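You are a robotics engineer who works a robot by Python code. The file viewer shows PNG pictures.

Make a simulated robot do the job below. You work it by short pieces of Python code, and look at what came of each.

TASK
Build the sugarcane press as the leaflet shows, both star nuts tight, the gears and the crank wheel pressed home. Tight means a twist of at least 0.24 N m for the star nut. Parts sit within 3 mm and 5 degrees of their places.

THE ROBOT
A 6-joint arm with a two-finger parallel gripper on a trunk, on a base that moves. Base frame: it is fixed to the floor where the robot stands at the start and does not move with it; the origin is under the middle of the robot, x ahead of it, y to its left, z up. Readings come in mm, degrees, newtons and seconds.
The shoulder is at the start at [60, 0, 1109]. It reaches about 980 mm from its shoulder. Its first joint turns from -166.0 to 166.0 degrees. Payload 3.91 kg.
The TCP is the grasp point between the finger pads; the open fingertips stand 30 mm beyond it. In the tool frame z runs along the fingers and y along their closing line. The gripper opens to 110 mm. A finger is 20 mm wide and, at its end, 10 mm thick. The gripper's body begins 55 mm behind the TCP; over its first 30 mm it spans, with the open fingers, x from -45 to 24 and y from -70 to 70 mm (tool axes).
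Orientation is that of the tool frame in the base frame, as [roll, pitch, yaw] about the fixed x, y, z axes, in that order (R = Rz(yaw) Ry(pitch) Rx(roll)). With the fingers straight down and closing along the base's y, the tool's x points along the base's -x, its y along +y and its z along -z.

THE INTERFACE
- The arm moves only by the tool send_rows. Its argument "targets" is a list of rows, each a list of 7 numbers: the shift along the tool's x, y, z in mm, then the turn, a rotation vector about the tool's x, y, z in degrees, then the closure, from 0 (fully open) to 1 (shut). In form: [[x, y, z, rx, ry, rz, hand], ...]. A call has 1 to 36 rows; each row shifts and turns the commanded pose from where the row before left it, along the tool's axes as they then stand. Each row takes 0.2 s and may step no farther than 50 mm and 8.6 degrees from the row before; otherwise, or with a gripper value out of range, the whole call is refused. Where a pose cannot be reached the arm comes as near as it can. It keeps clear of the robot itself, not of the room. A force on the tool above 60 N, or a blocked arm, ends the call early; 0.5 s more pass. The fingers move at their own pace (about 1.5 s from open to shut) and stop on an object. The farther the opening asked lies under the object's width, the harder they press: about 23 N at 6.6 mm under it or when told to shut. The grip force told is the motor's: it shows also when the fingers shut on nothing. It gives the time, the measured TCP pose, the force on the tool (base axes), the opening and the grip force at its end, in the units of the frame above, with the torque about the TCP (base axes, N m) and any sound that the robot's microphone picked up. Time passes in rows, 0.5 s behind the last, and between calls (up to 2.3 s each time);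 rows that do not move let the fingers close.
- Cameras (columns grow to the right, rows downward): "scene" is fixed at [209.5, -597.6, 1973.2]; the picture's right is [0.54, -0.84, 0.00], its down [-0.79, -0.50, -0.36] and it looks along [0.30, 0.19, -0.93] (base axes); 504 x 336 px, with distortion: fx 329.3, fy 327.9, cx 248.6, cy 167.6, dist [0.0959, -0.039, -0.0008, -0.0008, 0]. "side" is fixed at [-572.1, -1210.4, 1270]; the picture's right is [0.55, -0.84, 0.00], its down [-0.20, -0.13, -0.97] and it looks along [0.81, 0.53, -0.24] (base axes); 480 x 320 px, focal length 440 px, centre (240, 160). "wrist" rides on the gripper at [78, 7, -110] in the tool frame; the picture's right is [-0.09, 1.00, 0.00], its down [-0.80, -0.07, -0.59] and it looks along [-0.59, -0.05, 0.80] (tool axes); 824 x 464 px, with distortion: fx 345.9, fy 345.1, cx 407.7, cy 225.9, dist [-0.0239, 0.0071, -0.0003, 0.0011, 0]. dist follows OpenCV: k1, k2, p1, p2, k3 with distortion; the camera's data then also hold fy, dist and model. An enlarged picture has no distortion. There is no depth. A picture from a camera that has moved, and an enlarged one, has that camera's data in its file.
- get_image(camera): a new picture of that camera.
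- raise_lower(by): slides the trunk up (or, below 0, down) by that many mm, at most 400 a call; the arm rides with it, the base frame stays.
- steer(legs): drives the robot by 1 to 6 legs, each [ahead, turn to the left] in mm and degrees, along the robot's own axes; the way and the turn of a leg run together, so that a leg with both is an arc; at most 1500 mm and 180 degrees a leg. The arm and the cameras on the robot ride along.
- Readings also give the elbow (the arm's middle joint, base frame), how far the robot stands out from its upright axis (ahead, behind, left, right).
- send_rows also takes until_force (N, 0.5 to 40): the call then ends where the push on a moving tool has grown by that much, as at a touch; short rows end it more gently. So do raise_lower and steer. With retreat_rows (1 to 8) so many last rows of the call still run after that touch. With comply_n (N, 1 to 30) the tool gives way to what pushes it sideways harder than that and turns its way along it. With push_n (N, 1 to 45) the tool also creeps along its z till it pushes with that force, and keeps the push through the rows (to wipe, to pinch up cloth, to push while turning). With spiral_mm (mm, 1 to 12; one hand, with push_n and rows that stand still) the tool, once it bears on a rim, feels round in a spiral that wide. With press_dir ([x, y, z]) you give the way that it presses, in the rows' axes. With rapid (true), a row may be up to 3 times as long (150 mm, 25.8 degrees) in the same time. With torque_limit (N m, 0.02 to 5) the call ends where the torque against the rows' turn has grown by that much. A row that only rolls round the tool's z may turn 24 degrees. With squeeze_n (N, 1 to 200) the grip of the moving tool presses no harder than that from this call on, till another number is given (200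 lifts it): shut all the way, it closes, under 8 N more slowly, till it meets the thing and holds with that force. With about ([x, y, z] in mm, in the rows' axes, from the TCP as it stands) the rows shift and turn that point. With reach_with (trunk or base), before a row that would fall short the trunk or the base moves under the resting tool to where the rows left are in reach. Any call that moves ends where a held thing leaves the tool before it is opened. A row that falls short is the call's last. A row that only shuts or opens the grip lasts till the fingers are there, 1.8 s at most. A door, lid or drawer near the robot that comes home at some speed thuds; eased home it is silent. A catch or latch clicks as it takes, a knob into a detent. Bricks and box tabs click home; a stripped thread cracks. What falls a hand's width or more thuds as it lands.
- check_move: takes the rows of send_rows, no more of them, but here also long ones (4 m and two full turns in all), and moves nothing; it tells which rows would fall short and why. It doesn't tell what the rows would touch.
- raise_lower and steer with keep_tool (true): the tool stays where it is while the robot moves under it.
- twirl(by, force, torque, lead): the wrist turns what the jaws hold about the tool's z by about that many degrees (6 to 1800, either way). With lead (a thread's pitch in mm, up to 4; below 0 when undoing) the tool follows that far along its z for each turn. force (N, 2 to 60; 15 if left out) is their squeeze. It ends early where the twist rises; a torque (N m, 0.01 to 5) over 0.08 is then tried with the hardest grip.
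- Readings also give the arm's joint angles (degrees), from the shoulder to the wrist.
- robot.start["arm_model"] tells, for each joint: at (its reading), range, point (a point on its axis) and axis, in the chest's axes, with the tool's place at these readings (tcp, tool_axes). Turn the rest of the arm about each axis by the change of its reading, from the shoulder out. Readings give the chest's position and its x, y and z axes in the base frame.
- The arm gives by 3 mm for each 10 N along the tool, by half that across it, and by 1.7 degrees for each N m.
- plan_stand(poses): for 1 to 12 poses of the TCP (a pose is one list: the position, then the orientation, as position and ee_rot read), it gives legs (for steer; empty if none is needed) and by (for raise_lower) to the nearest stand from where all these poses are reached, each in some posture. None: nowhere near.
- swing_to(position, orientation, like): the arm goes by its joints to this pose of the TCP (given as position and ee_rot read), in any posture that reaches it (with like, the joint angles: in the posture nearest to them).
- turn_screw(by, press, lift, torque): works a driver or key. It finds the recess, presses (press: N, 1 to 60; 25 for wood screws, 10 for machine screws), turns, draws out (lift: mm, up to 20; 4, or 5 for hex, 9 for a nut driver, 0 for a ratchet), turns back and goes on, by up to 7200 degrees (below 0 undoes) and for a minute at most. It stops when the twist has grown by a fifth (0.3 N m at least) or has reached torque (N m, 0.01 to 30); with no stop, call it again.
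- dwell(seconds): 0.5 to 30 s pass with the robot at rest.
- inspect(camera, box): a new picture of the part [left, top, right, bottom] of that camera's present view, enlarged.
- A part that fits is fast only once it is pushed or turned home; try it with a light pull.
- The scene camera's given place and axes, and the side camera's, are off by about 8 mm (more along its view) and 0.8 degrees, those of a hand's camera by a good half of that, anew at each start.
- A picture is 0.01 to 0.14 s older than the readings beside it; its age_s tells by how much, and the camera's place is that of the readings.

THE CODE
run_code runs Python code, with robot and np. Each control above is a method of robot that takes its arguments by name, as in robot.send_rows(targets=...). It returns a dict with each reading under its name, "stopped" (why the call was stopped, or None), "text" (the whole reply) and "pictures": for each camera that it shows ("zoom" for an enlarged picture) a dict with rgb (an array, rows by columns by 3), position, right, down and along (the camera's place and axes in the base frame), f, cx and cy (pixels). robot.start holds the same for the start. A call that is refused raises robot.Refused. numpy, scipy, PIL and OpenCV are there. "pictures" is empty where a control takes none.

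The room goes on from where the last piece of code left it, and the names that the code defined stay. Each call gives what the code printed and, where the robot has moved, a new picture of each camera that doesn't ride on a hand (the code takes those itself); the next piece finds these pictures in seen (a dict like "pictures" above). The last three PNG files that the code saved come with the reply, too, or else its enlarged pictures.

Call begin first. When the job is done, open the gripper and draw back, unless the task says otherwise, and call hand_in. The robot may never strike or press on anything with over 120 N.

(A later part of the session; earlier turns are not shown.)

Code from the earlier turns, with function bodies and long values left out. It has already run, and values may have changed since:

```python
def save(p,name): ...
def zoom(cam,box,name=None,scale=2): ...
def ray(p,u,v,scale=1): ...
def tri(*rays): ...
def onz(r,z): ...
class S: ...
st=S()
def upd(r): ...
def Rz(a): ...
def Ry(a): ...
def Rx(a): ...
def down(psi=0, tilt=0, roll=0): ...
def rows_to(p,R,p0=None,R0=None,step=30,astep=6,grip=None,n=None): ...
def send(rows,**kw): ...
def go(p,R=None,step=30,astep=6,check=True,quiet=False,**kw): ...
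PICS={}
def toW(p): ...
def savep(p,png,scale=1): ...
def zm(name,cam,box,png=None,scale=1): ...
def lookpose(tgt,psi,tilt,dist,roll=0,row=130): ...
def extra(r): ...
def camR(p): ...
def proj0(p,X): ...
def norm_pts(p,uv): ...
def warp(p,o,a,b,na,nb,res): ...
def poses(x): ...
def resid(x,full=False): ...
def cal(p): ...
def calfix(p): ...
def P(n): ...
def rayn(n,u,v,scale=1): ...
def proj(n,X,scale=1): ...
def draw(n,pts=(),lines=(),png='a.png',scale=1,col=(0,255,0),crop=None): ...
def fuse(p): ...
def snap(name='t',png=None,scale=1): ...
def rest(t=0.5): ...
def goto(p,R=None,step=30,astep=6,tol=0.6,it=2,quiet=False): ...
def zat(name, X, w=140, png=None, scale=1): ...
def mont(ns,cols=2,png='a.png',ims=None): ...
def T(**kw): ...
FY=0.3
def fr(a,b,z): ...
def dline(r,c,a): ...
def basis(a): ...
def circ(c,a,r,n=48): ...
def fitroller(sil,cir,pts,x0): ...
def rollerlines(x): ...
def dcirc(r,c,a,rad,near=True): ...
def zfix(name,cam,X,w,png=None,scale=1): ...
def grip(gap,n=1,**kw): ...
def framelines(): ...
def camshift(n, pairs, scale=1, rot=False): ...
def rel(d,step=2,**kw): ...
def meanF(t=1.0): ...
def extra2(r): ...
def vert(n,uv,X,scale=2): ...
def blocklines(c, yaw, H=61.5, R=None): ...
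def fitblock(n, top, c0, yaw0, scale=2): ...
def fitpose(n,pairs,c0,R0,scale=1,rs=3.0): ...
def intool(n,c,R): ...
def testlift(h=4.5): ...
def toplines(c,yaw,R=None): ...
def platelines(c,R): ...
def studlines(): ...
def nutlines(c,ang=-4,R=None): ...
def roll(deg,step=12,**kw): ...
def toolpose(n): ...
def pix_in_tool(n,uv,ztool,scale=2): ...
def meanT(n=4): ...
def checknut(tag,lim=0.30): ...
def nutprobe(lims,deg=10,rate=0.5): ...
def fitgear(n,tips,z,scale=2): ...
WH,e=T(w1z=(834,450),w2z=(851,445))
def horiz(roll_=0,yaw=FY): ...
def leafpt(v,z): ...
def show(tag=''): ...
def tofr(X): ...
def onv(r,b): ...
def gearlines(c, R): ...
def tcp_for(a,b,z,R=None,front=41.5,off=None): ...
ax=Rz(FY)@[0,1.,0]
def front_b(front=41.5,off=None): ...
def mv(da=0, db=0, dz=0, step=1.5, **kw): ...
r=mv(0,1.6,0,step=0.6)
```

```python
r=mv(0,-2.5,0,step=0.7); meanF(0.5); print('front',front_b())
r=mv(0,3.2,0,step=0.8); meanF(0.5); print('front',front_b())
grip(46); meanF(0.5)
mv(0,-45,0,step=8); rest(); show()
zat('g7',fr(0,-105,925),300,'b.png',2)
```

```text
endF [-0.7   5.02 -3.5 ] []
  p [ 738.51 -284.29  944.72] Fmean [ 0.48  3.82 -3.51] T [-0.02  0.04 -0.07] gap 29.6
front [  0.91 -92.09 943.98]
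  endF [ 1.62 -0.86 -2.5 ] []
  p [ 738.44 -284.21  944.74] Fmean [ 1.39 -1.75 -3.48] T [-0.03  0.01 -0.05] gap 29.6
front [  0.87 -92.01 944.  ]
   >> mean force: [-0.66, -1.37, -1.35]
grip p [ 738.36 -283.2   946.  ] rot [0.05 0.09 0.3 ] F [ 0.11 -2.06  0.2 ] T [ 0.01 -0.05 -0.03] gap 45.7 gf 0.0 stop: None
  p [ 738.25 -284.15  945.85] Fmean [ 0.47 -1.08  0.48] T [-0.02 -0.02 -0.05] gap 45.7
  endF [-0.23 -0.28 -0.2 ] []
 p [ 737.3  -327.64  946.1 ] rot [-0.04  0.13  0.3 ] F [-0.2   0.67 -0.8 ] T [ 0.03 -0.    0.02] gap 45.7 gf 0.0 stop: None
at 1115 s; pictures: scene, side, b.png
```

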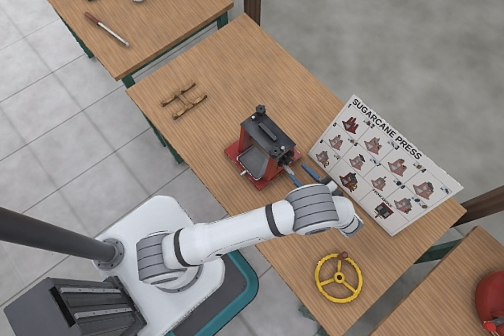

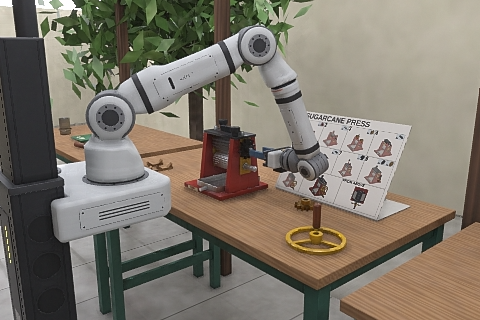

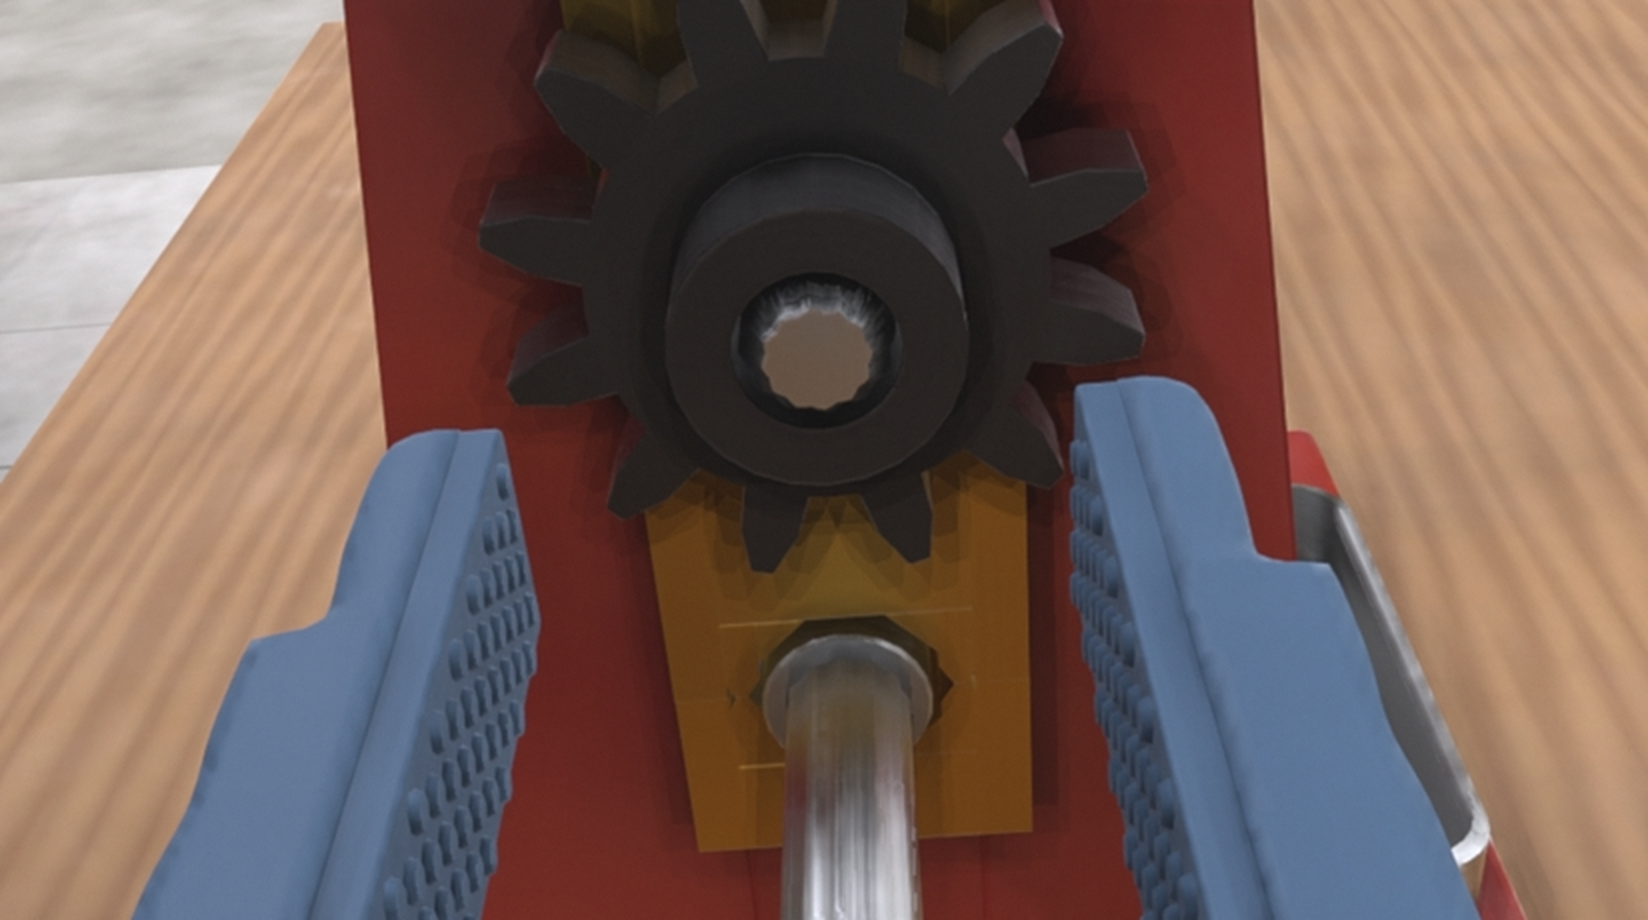

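```python
from scipy.optimize import least_squares
def fitcirc_b(n,uvs,r,scale=2,x0=(0,-116,944)):
    # circle of known radius in a plane b=const
    def f(x):
        Q=np.array([tofr(onv(rayn(n,*uv,scale),x[1])) for uv in uvs]); return np.hypot(Q[:,0]-x[0],Q[:,2]-x[2])-r
    s=least_squares(f,x0); return s.x,np.abs(s.fun).max()
for n,hub,tip in [('g5',(840,641),(840,657)),('g7',(817,348),(817,360))]:
    H=tofr(onv(rayn(n,*hub,2),-116.5)); Tp=tofr(onz(rayn(n,*tip,2),H[2])); print(n,H,Tp,'protrusion',H[1]-Tp[1])
zat('g8',fr(0,-117,944),110,'a.png',2)
zfix('s1','scene',fr(0,-105,944),70,'b.png',2)
```

```text
g5 [   0.95 -116.5   944.27] [   0.96 -118.83  944.27] protrusion 2.3301848869081283
g7 [   0.73 -116.5   944.93] [   0.74 -119.15  944.93] protrusion 2.6493796680766906
at 1115 s; pictures: a.png, b.png
```

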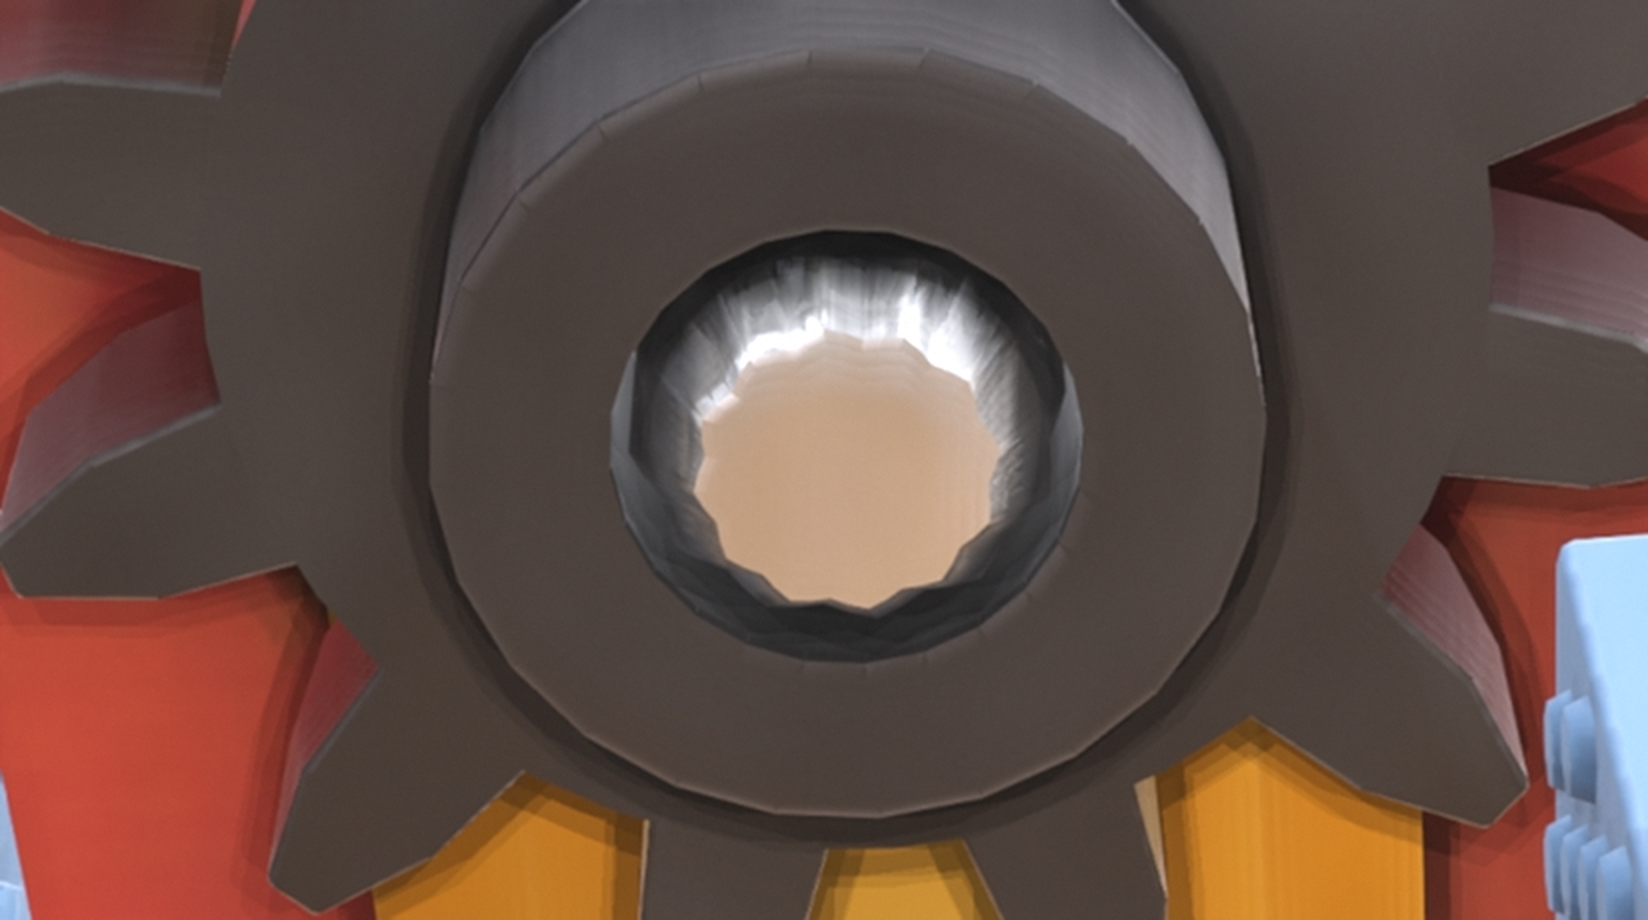

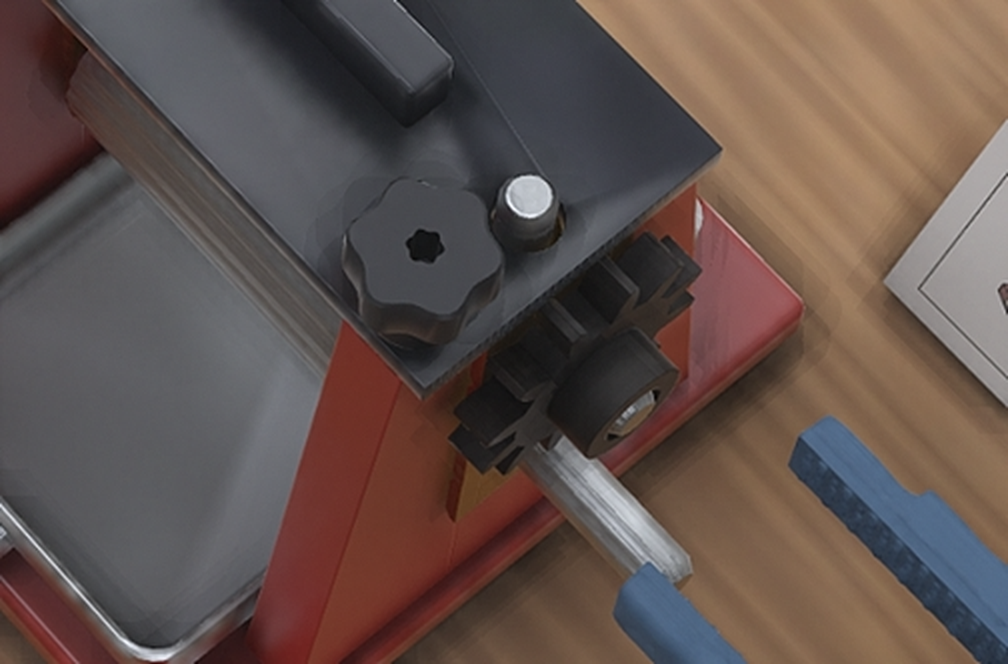

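```python
grip(80)
goto([737.5,-365,935],horiz(),step=15)
zat('g9',fr(0,-115,912),260,'a.png',2)
Rg=horiz()@np.diag([1,-1,-1.])@Rz(15)
draw('g9',lines=gearlines(fr(0.7,-117,944.5),Rg)+[circ(fr(0,-144,882.8),ax,5.3),circ(fr(0,-92,882.8),ax,11.5)],scale=2,png='b.png')
```

```text
>> mean force: [0.24, -0.09, 0.3]
grip p [ 737.7  -327.21  946.4 ] rot [0.04 0.2  0.3 ] F [-0.64 -0.3   0.1 ] T [ 0.05 -0.03  0.01] gap 79.8 gf 0.1 stop: None
at p [ 736.53 -364.98  936.57] rot [-0.02  0.22  0.29] F [ 0.9   0.48 -0.5 ] T [0.02 0.02 0.  ] gap 79.8 gf 0.1 stop: None
at 1120 s; pictures: scene, side, a.png, b.png
```

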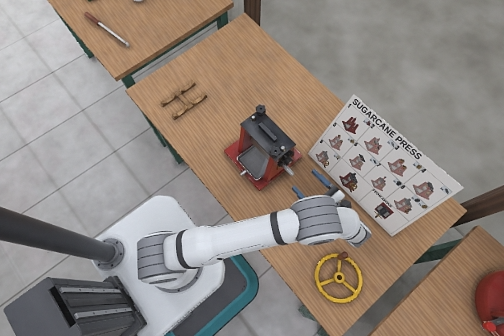

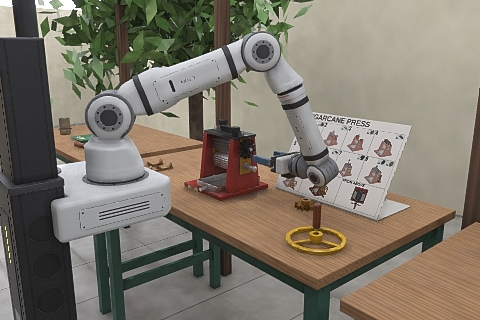

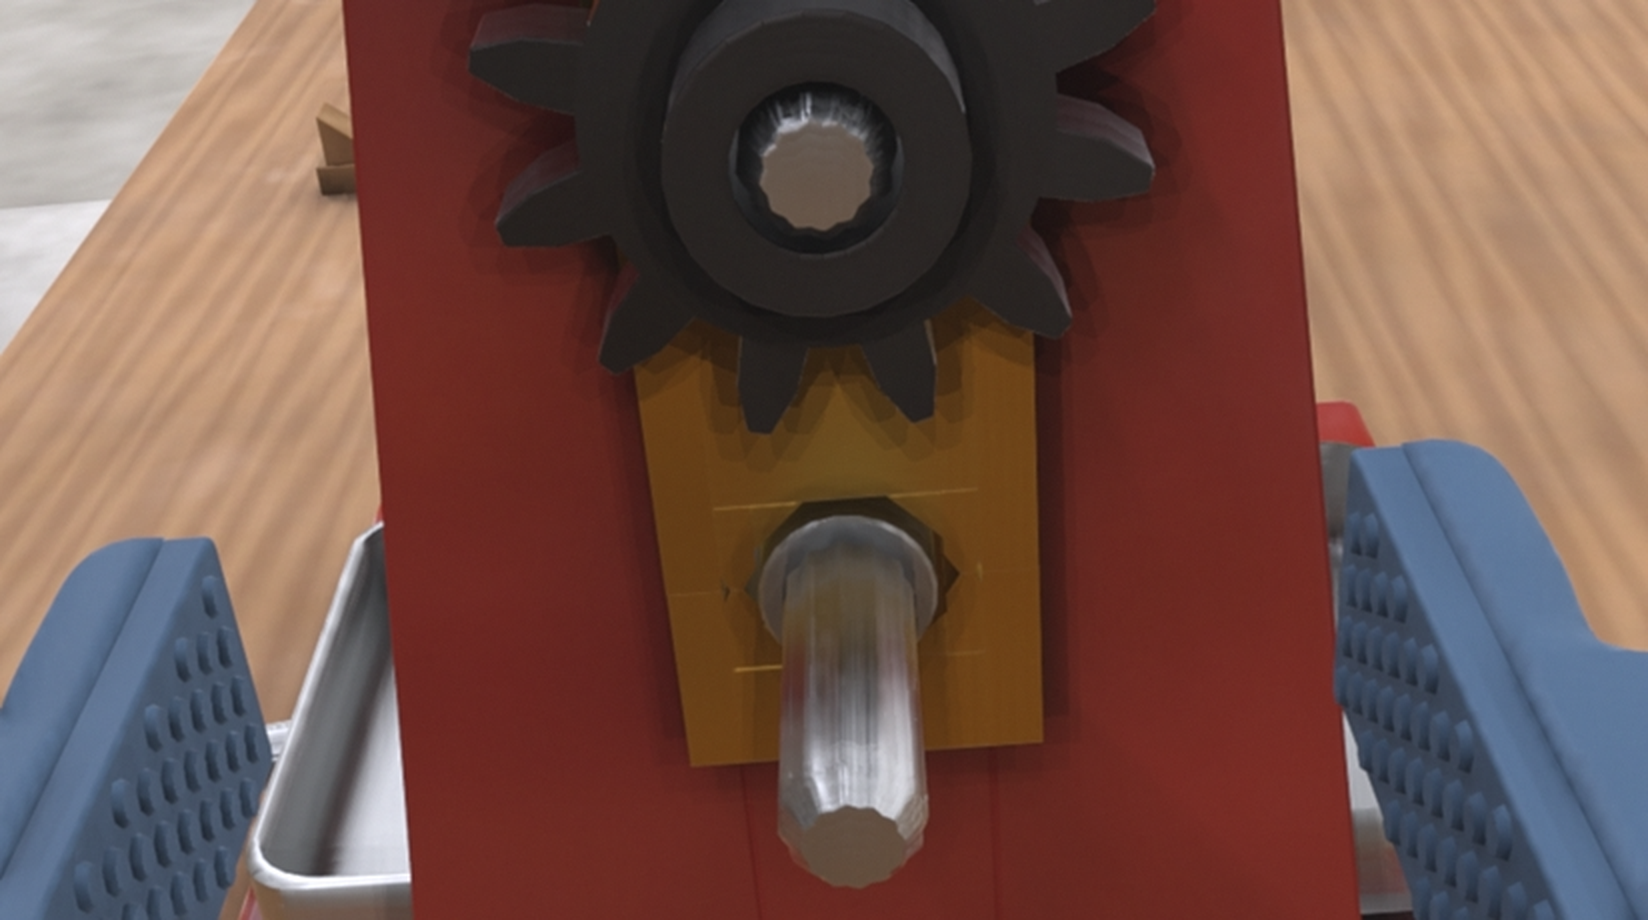

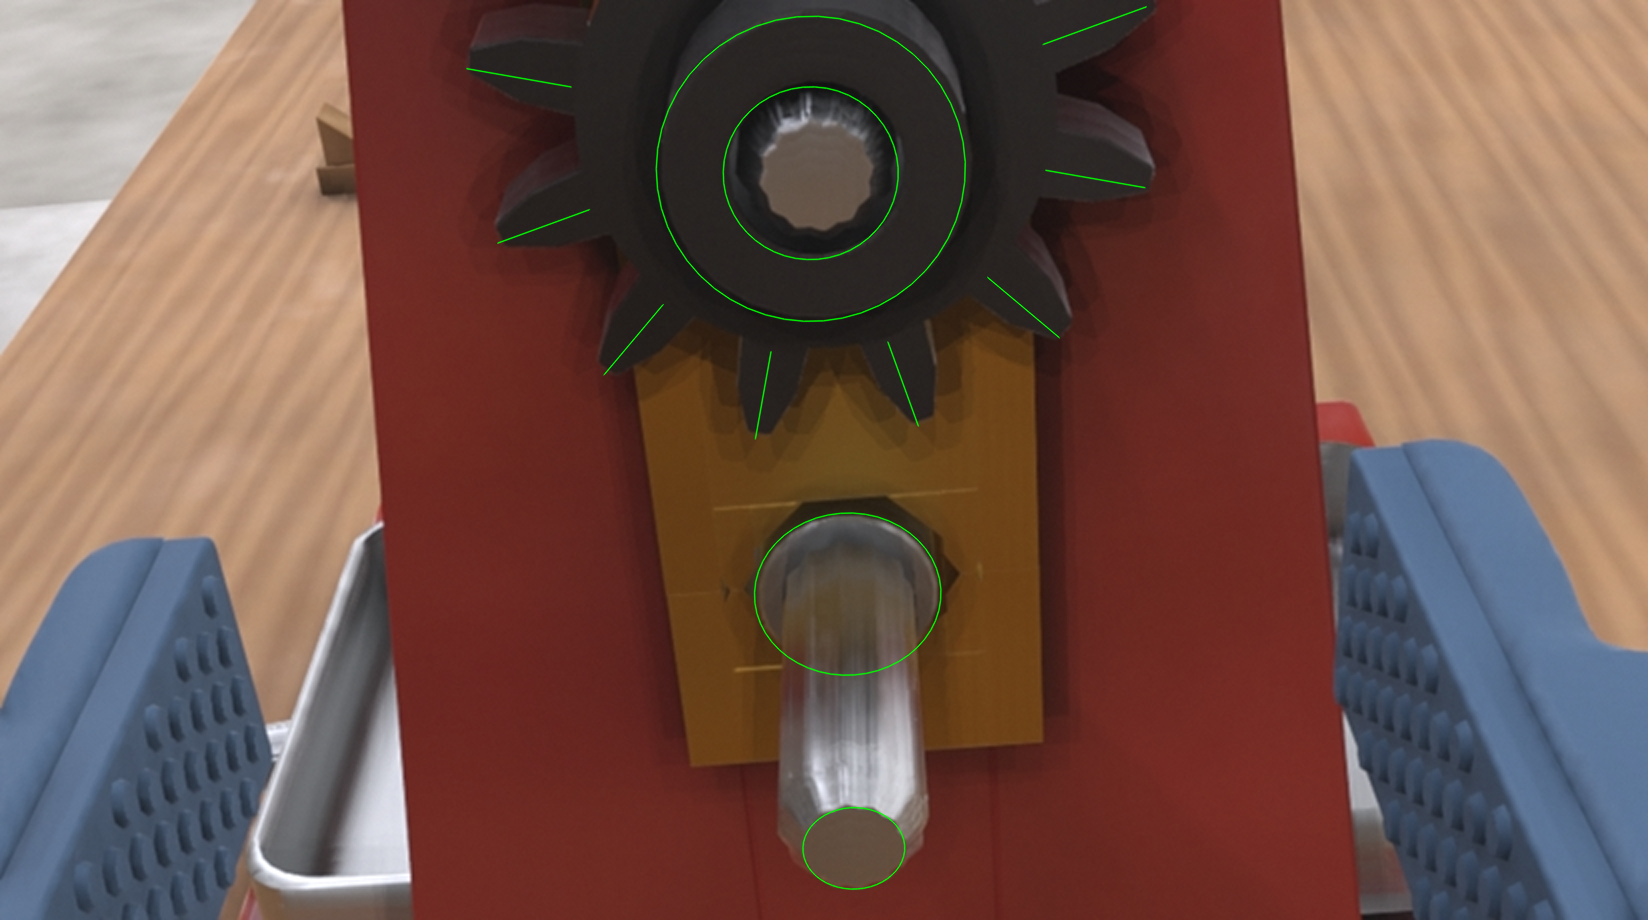

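```python
go([738,-400,1000],horiz(),step=25)
go([738,-430,1020],down(-90),step=25,astep=5)
go([660,-600,1000],down(-30),step=30,astep=7)
goto([WH[0],WH[1],905],down(39.5),step=25,astep=7)
grip(52)
print(st.last['joint angles'])
zz=np.array([0,0,1.])
def wheellines(c,R):
    # c: hub top centre; R: third column along the hub (outward), first toward the handle
    L=[circ(c,R[:,2],17.2),circ(c,R[:,2],8.5),circ(c+68*R[:,0]+56.3*R[:,2],R[:,2],10.5),circ(c-11*R[:,2],R[:,2],79)]
    for k in range(3):
        a=np.radians(120*k); d=R@[np.cos(a),np.sin(a),0]; L.append(np.array([c-11*R[:,2]+17*d,c-11*R[:,2]+68*d]))
    return L
snap('w1'); draw('w1',lines=wheellines(WH,Rz(39.5)),scale=2,png='a.png')
zat('w2',WH,200); draw('w2',lines=wheellines(WH,Rz(39.5)),scale=2,png='b.png')
```

```text
go p [ 737.24 -398.88 1000.  ] rot [-0.1   0.02 -0.2 ] F [-0.24  0.45 -0.3 ] T [-0.01 -0.01  0.04] gap 79.8 gf 0.1 stop: None
go p [ 737.92 -430.88 1020.6 ] rot [  0.5   0.1 -90. ] F [0.45 0.24 0.5 ] T [-0.02 -0.03  0.  ] gap 79.8 gf 0.0 stop: None
go p [ 661.03 -599.74  998.8 ] rot [  0.1   0.4 -30. ] F [ 0.2  -0.67 -0.1 ] T [0.02 0.02 0.02] gap 79.8 gf 0.0 stop: None
at p [ 633.82 -643.87  903.11] rot [ 0.16 -0.01 39.74] F [0.29 0.4  0.4 ] T [-0.02  0.01  0.01] gap 79.8 gf 0.2 stop: None
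   >> mean force: [0.41, 0.0, 0.08]
grip p [ 634.68 -642.83  904.2 ] rot [ 0.2  0.  39.7] F [-0.07 -0.12  0.7 ] T [ 0.01 -0.03  0.  ] gap 51.7 gf 0.0 stop: None
[43.1, 39.0, 0.0, 107.3, 0.0, 33.9, -83.2]
at 1133 s; pictures: scene, side, a.png, b.png
```

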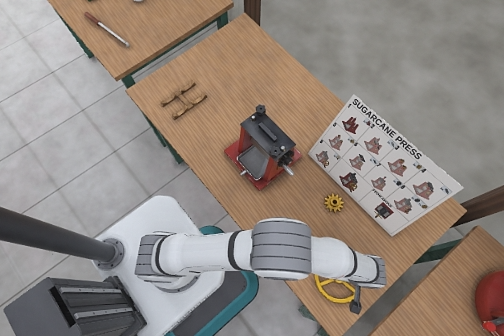

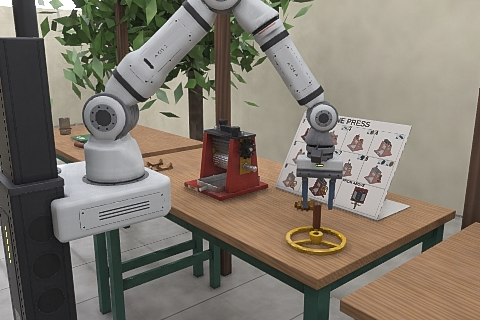

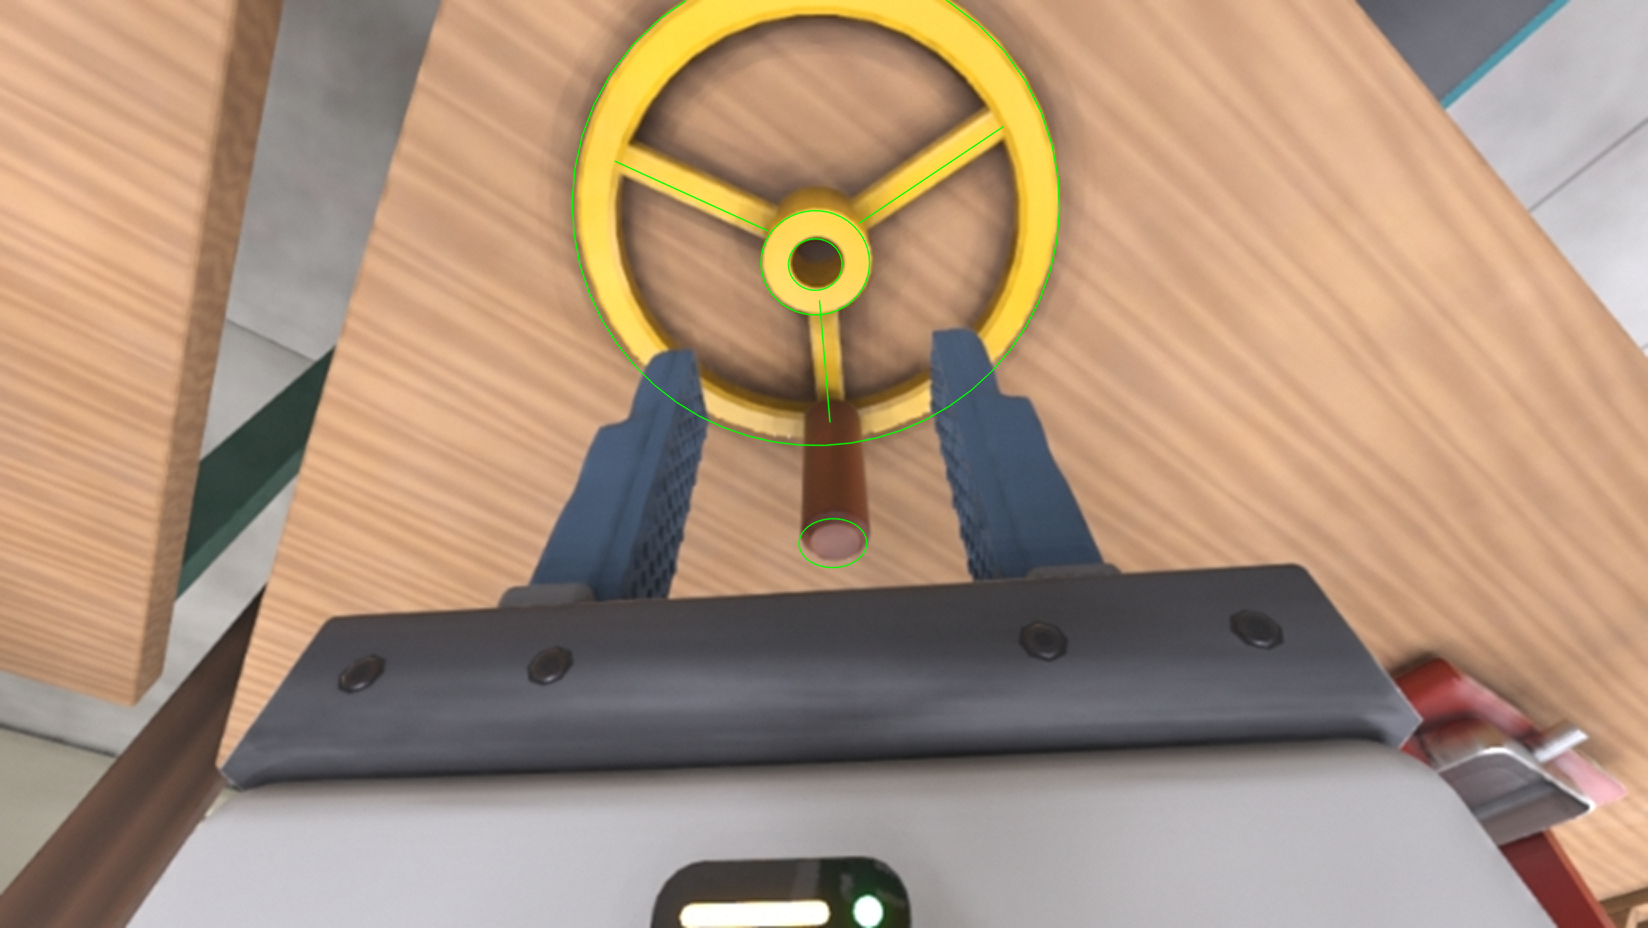

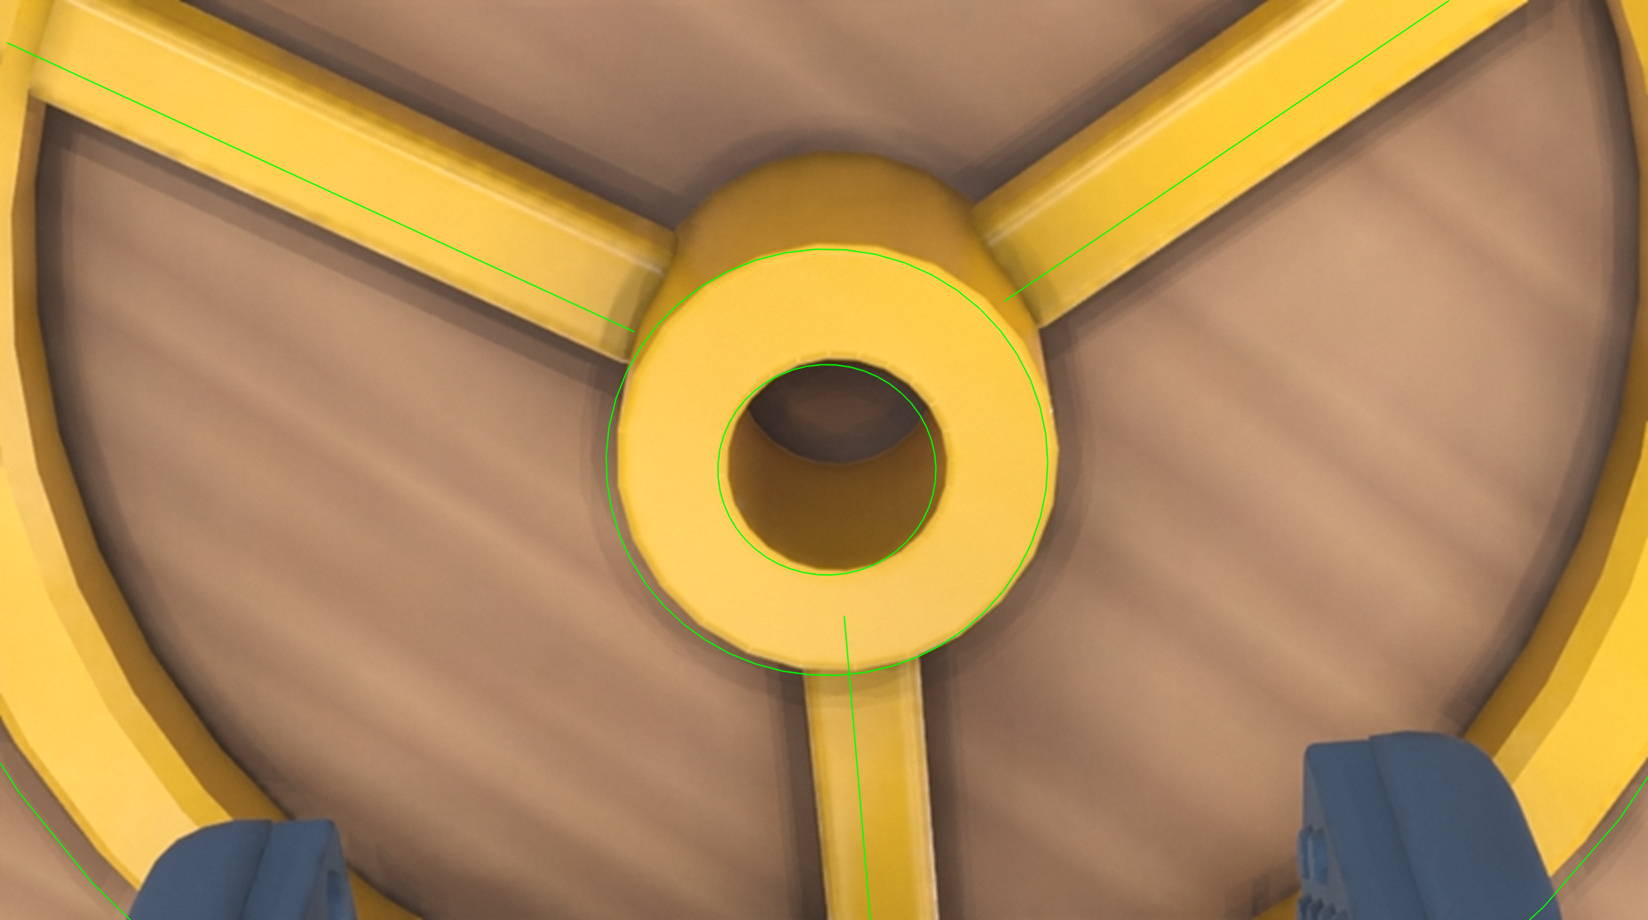

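```python
WH2=onz(rayn('w2',838,463,2),801); print(WH2)
WH2=(WH2+WH)/2
Rw=down(39.5)
tp=WH2-Rw@[-0.7,0.45,0]
goto([tp[0],tp[1],836],Rw,step=15)
zat('w3',WH2,260); draw('w3',lines=wheellines(WH2,Rz(39.5)),scale=2,png='a.png')
print(pix_in_tool('w3',proj('w3',WH2,2)[0],st.p[2]-801))
def mvw(d,step=1.5,**kw):
    d=st.R.T@np.array(d,float); n=max(1,int(np.ceil(np.linalg.norm(d)/step)))
    r=send([[*map(float,d/n),0,0,0,float(st.grip)]]*n,**kw)
    if r['stopped']: print('  STOP',r['stopped'][:60])
    print('  end p',st.p,'F',st.F)
    return r
r=mvw([0,0,-22],step=1.0,until_force=3); meanF(0.5)
zat('w4',WH2,320,'b.png',2)
```

```text
[ 634.12 -642.91  801.  ]
at p [ 634.97 -643.15  836.3 ] rot [-0.12  0.2  39.33] F [ 0.45  0.24 -0.1 ] T [-0.01 -0.    0.  ] gap 51.7 gf 0.0 stop: None
[-0.04  0.35 35.3 ]
   >> stopped in row 20: the force on the tool changed by as much as was asked; the commanded pose now lies on the row's line, as far along as the tool got
  STOP stopped in row 20: the force on the tool changed by as much 
  end p [ 636.74 -642.72  819.2 ] F [-0.26 -0.18  0.4 ]
  p [ 635.22 -642.98  819.48] Fmean [0.01 0.21 0.69] T [0.   0.05 0.01] gap 51.7
at 1142 s; pictures: scene, side, a.png, b.png
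```

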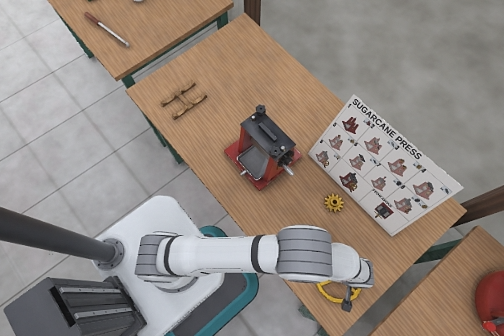

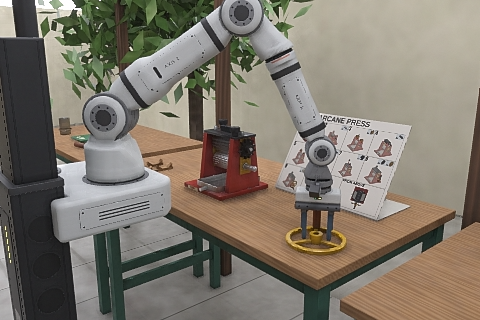

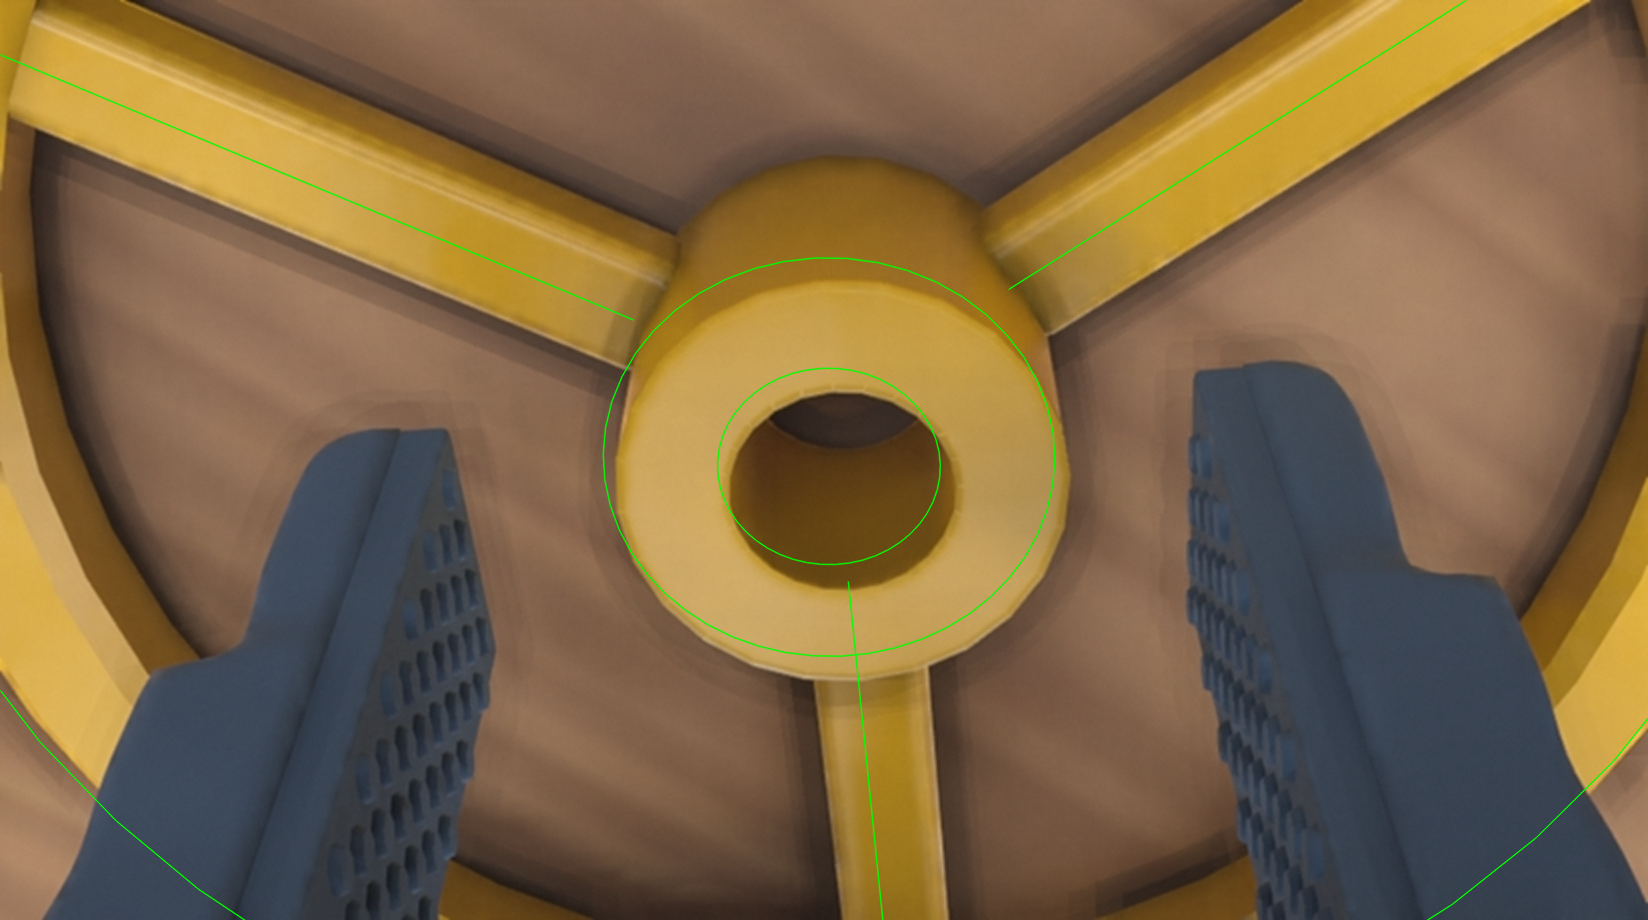

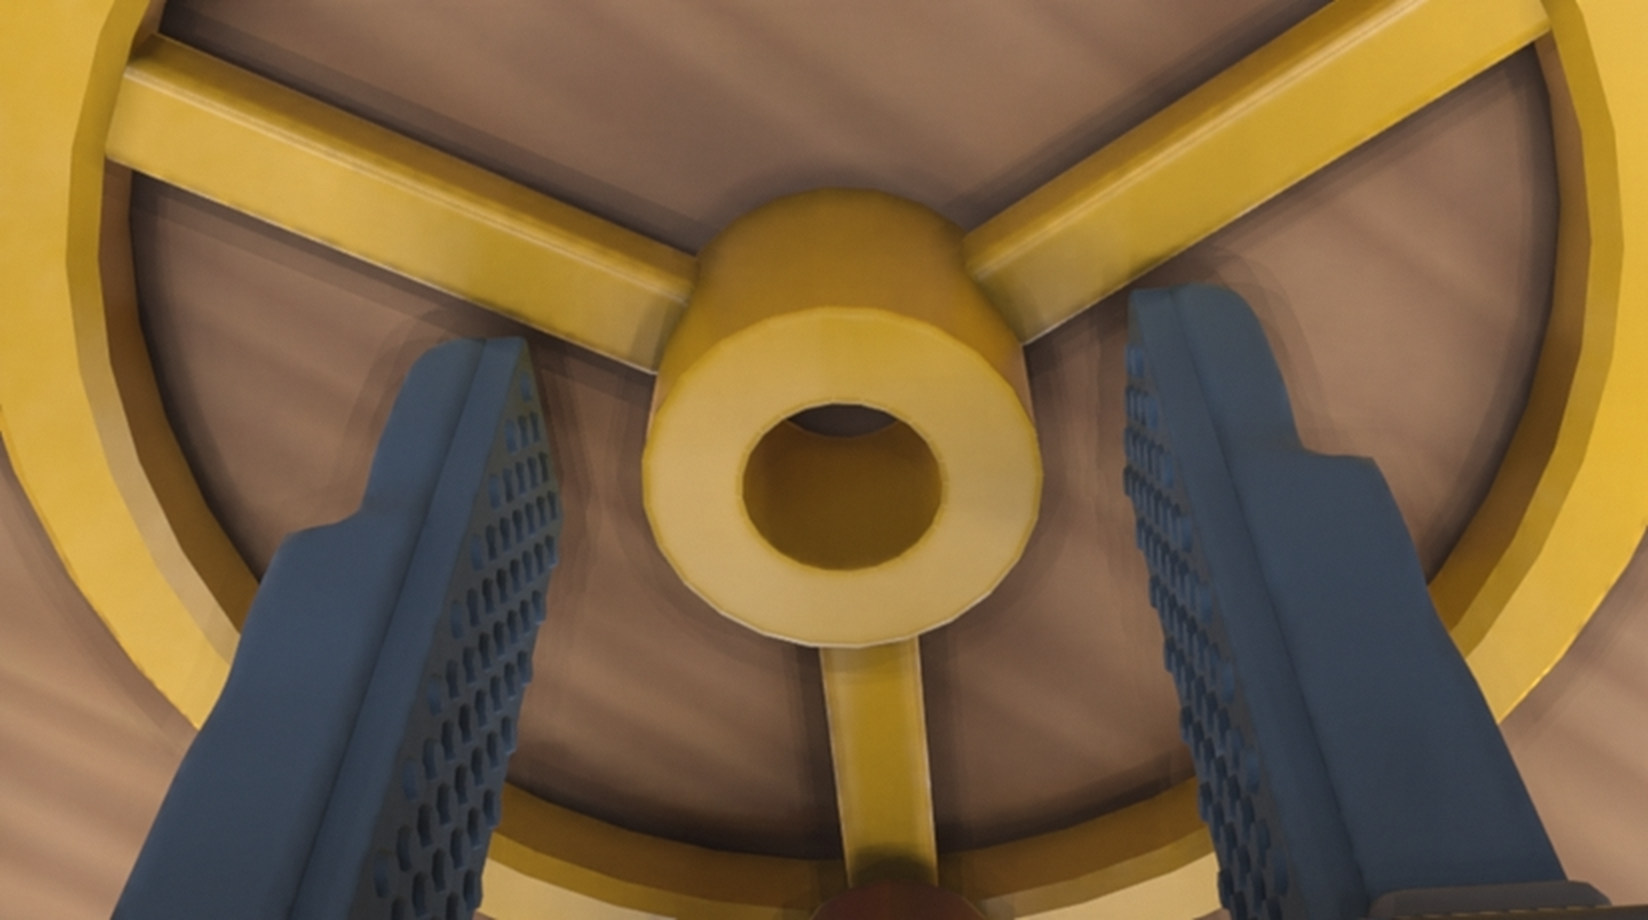

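```python
h=pix_in_tool('w4',(843,486),18.4); print(h)
mvw(st.R@np.array([h[0]+0.7,h[1]-0.45,-0.7]),step=1); rest()
zat('w4',WH2,320); print(pix_in_tool('w4',(843,486),19))
grip(0); meanF(0.5)
zat('w5',WH2,320,'a.png',2); snap('w5f')
testlift(4.5)
zm('w6','wrist',PICS['w5'].get('box',[250,100,570,280]),'b.png',2)
snap('w6f')
print(np.abs(PICS['w5f']['rgb'].astype(float)-PICS['w6f']['rgb']).mean())
```

```text
[-2.12  1.12 18.4 ]
  end p [ 635.9  -642.04  820.4 ] F [-0.83 -0.36  0.5 ]
[-1.54  2.52 19.  ]
   >> mean force: [-0.1, -0.08, 0.29]
grip p [ 635.65 -641.9   820.1 ] rot [ 0.   0.3 39.4] F [ 1.39 -1.14  0.6 ] T [ 0.08  0.16 -0.02] gap 33.7 gf 22.7 stop: None
  p [ 635.78 -642.76  819.72] Fmean [ 0.65 -0.86  0.93] T [0.16 0.1  0.04] gap 33.7
rel p [ 637.01 -641.9   824.1 ] rot [-0.1  0.3 39.4] F [-0.07 -0.44 -3.6 ] T [-0.01  0.05 -0.04] gap 33.7 gf 23.2 stop: None
  p [ 636.2  -641.91  823.28] Fmean [ 0.18 -0.22 -3.96] T [-0.01  0.01  0.02] gap 33.7
  p [ 636.79 -642.82  824.64] Fmean [-0.16 -0.17 -3.95] T [ 0.01  0.03 -0.02] gap 33.7
6.520252692221851
at 1149 s; pictures: scene, side, a.png, b.png
```

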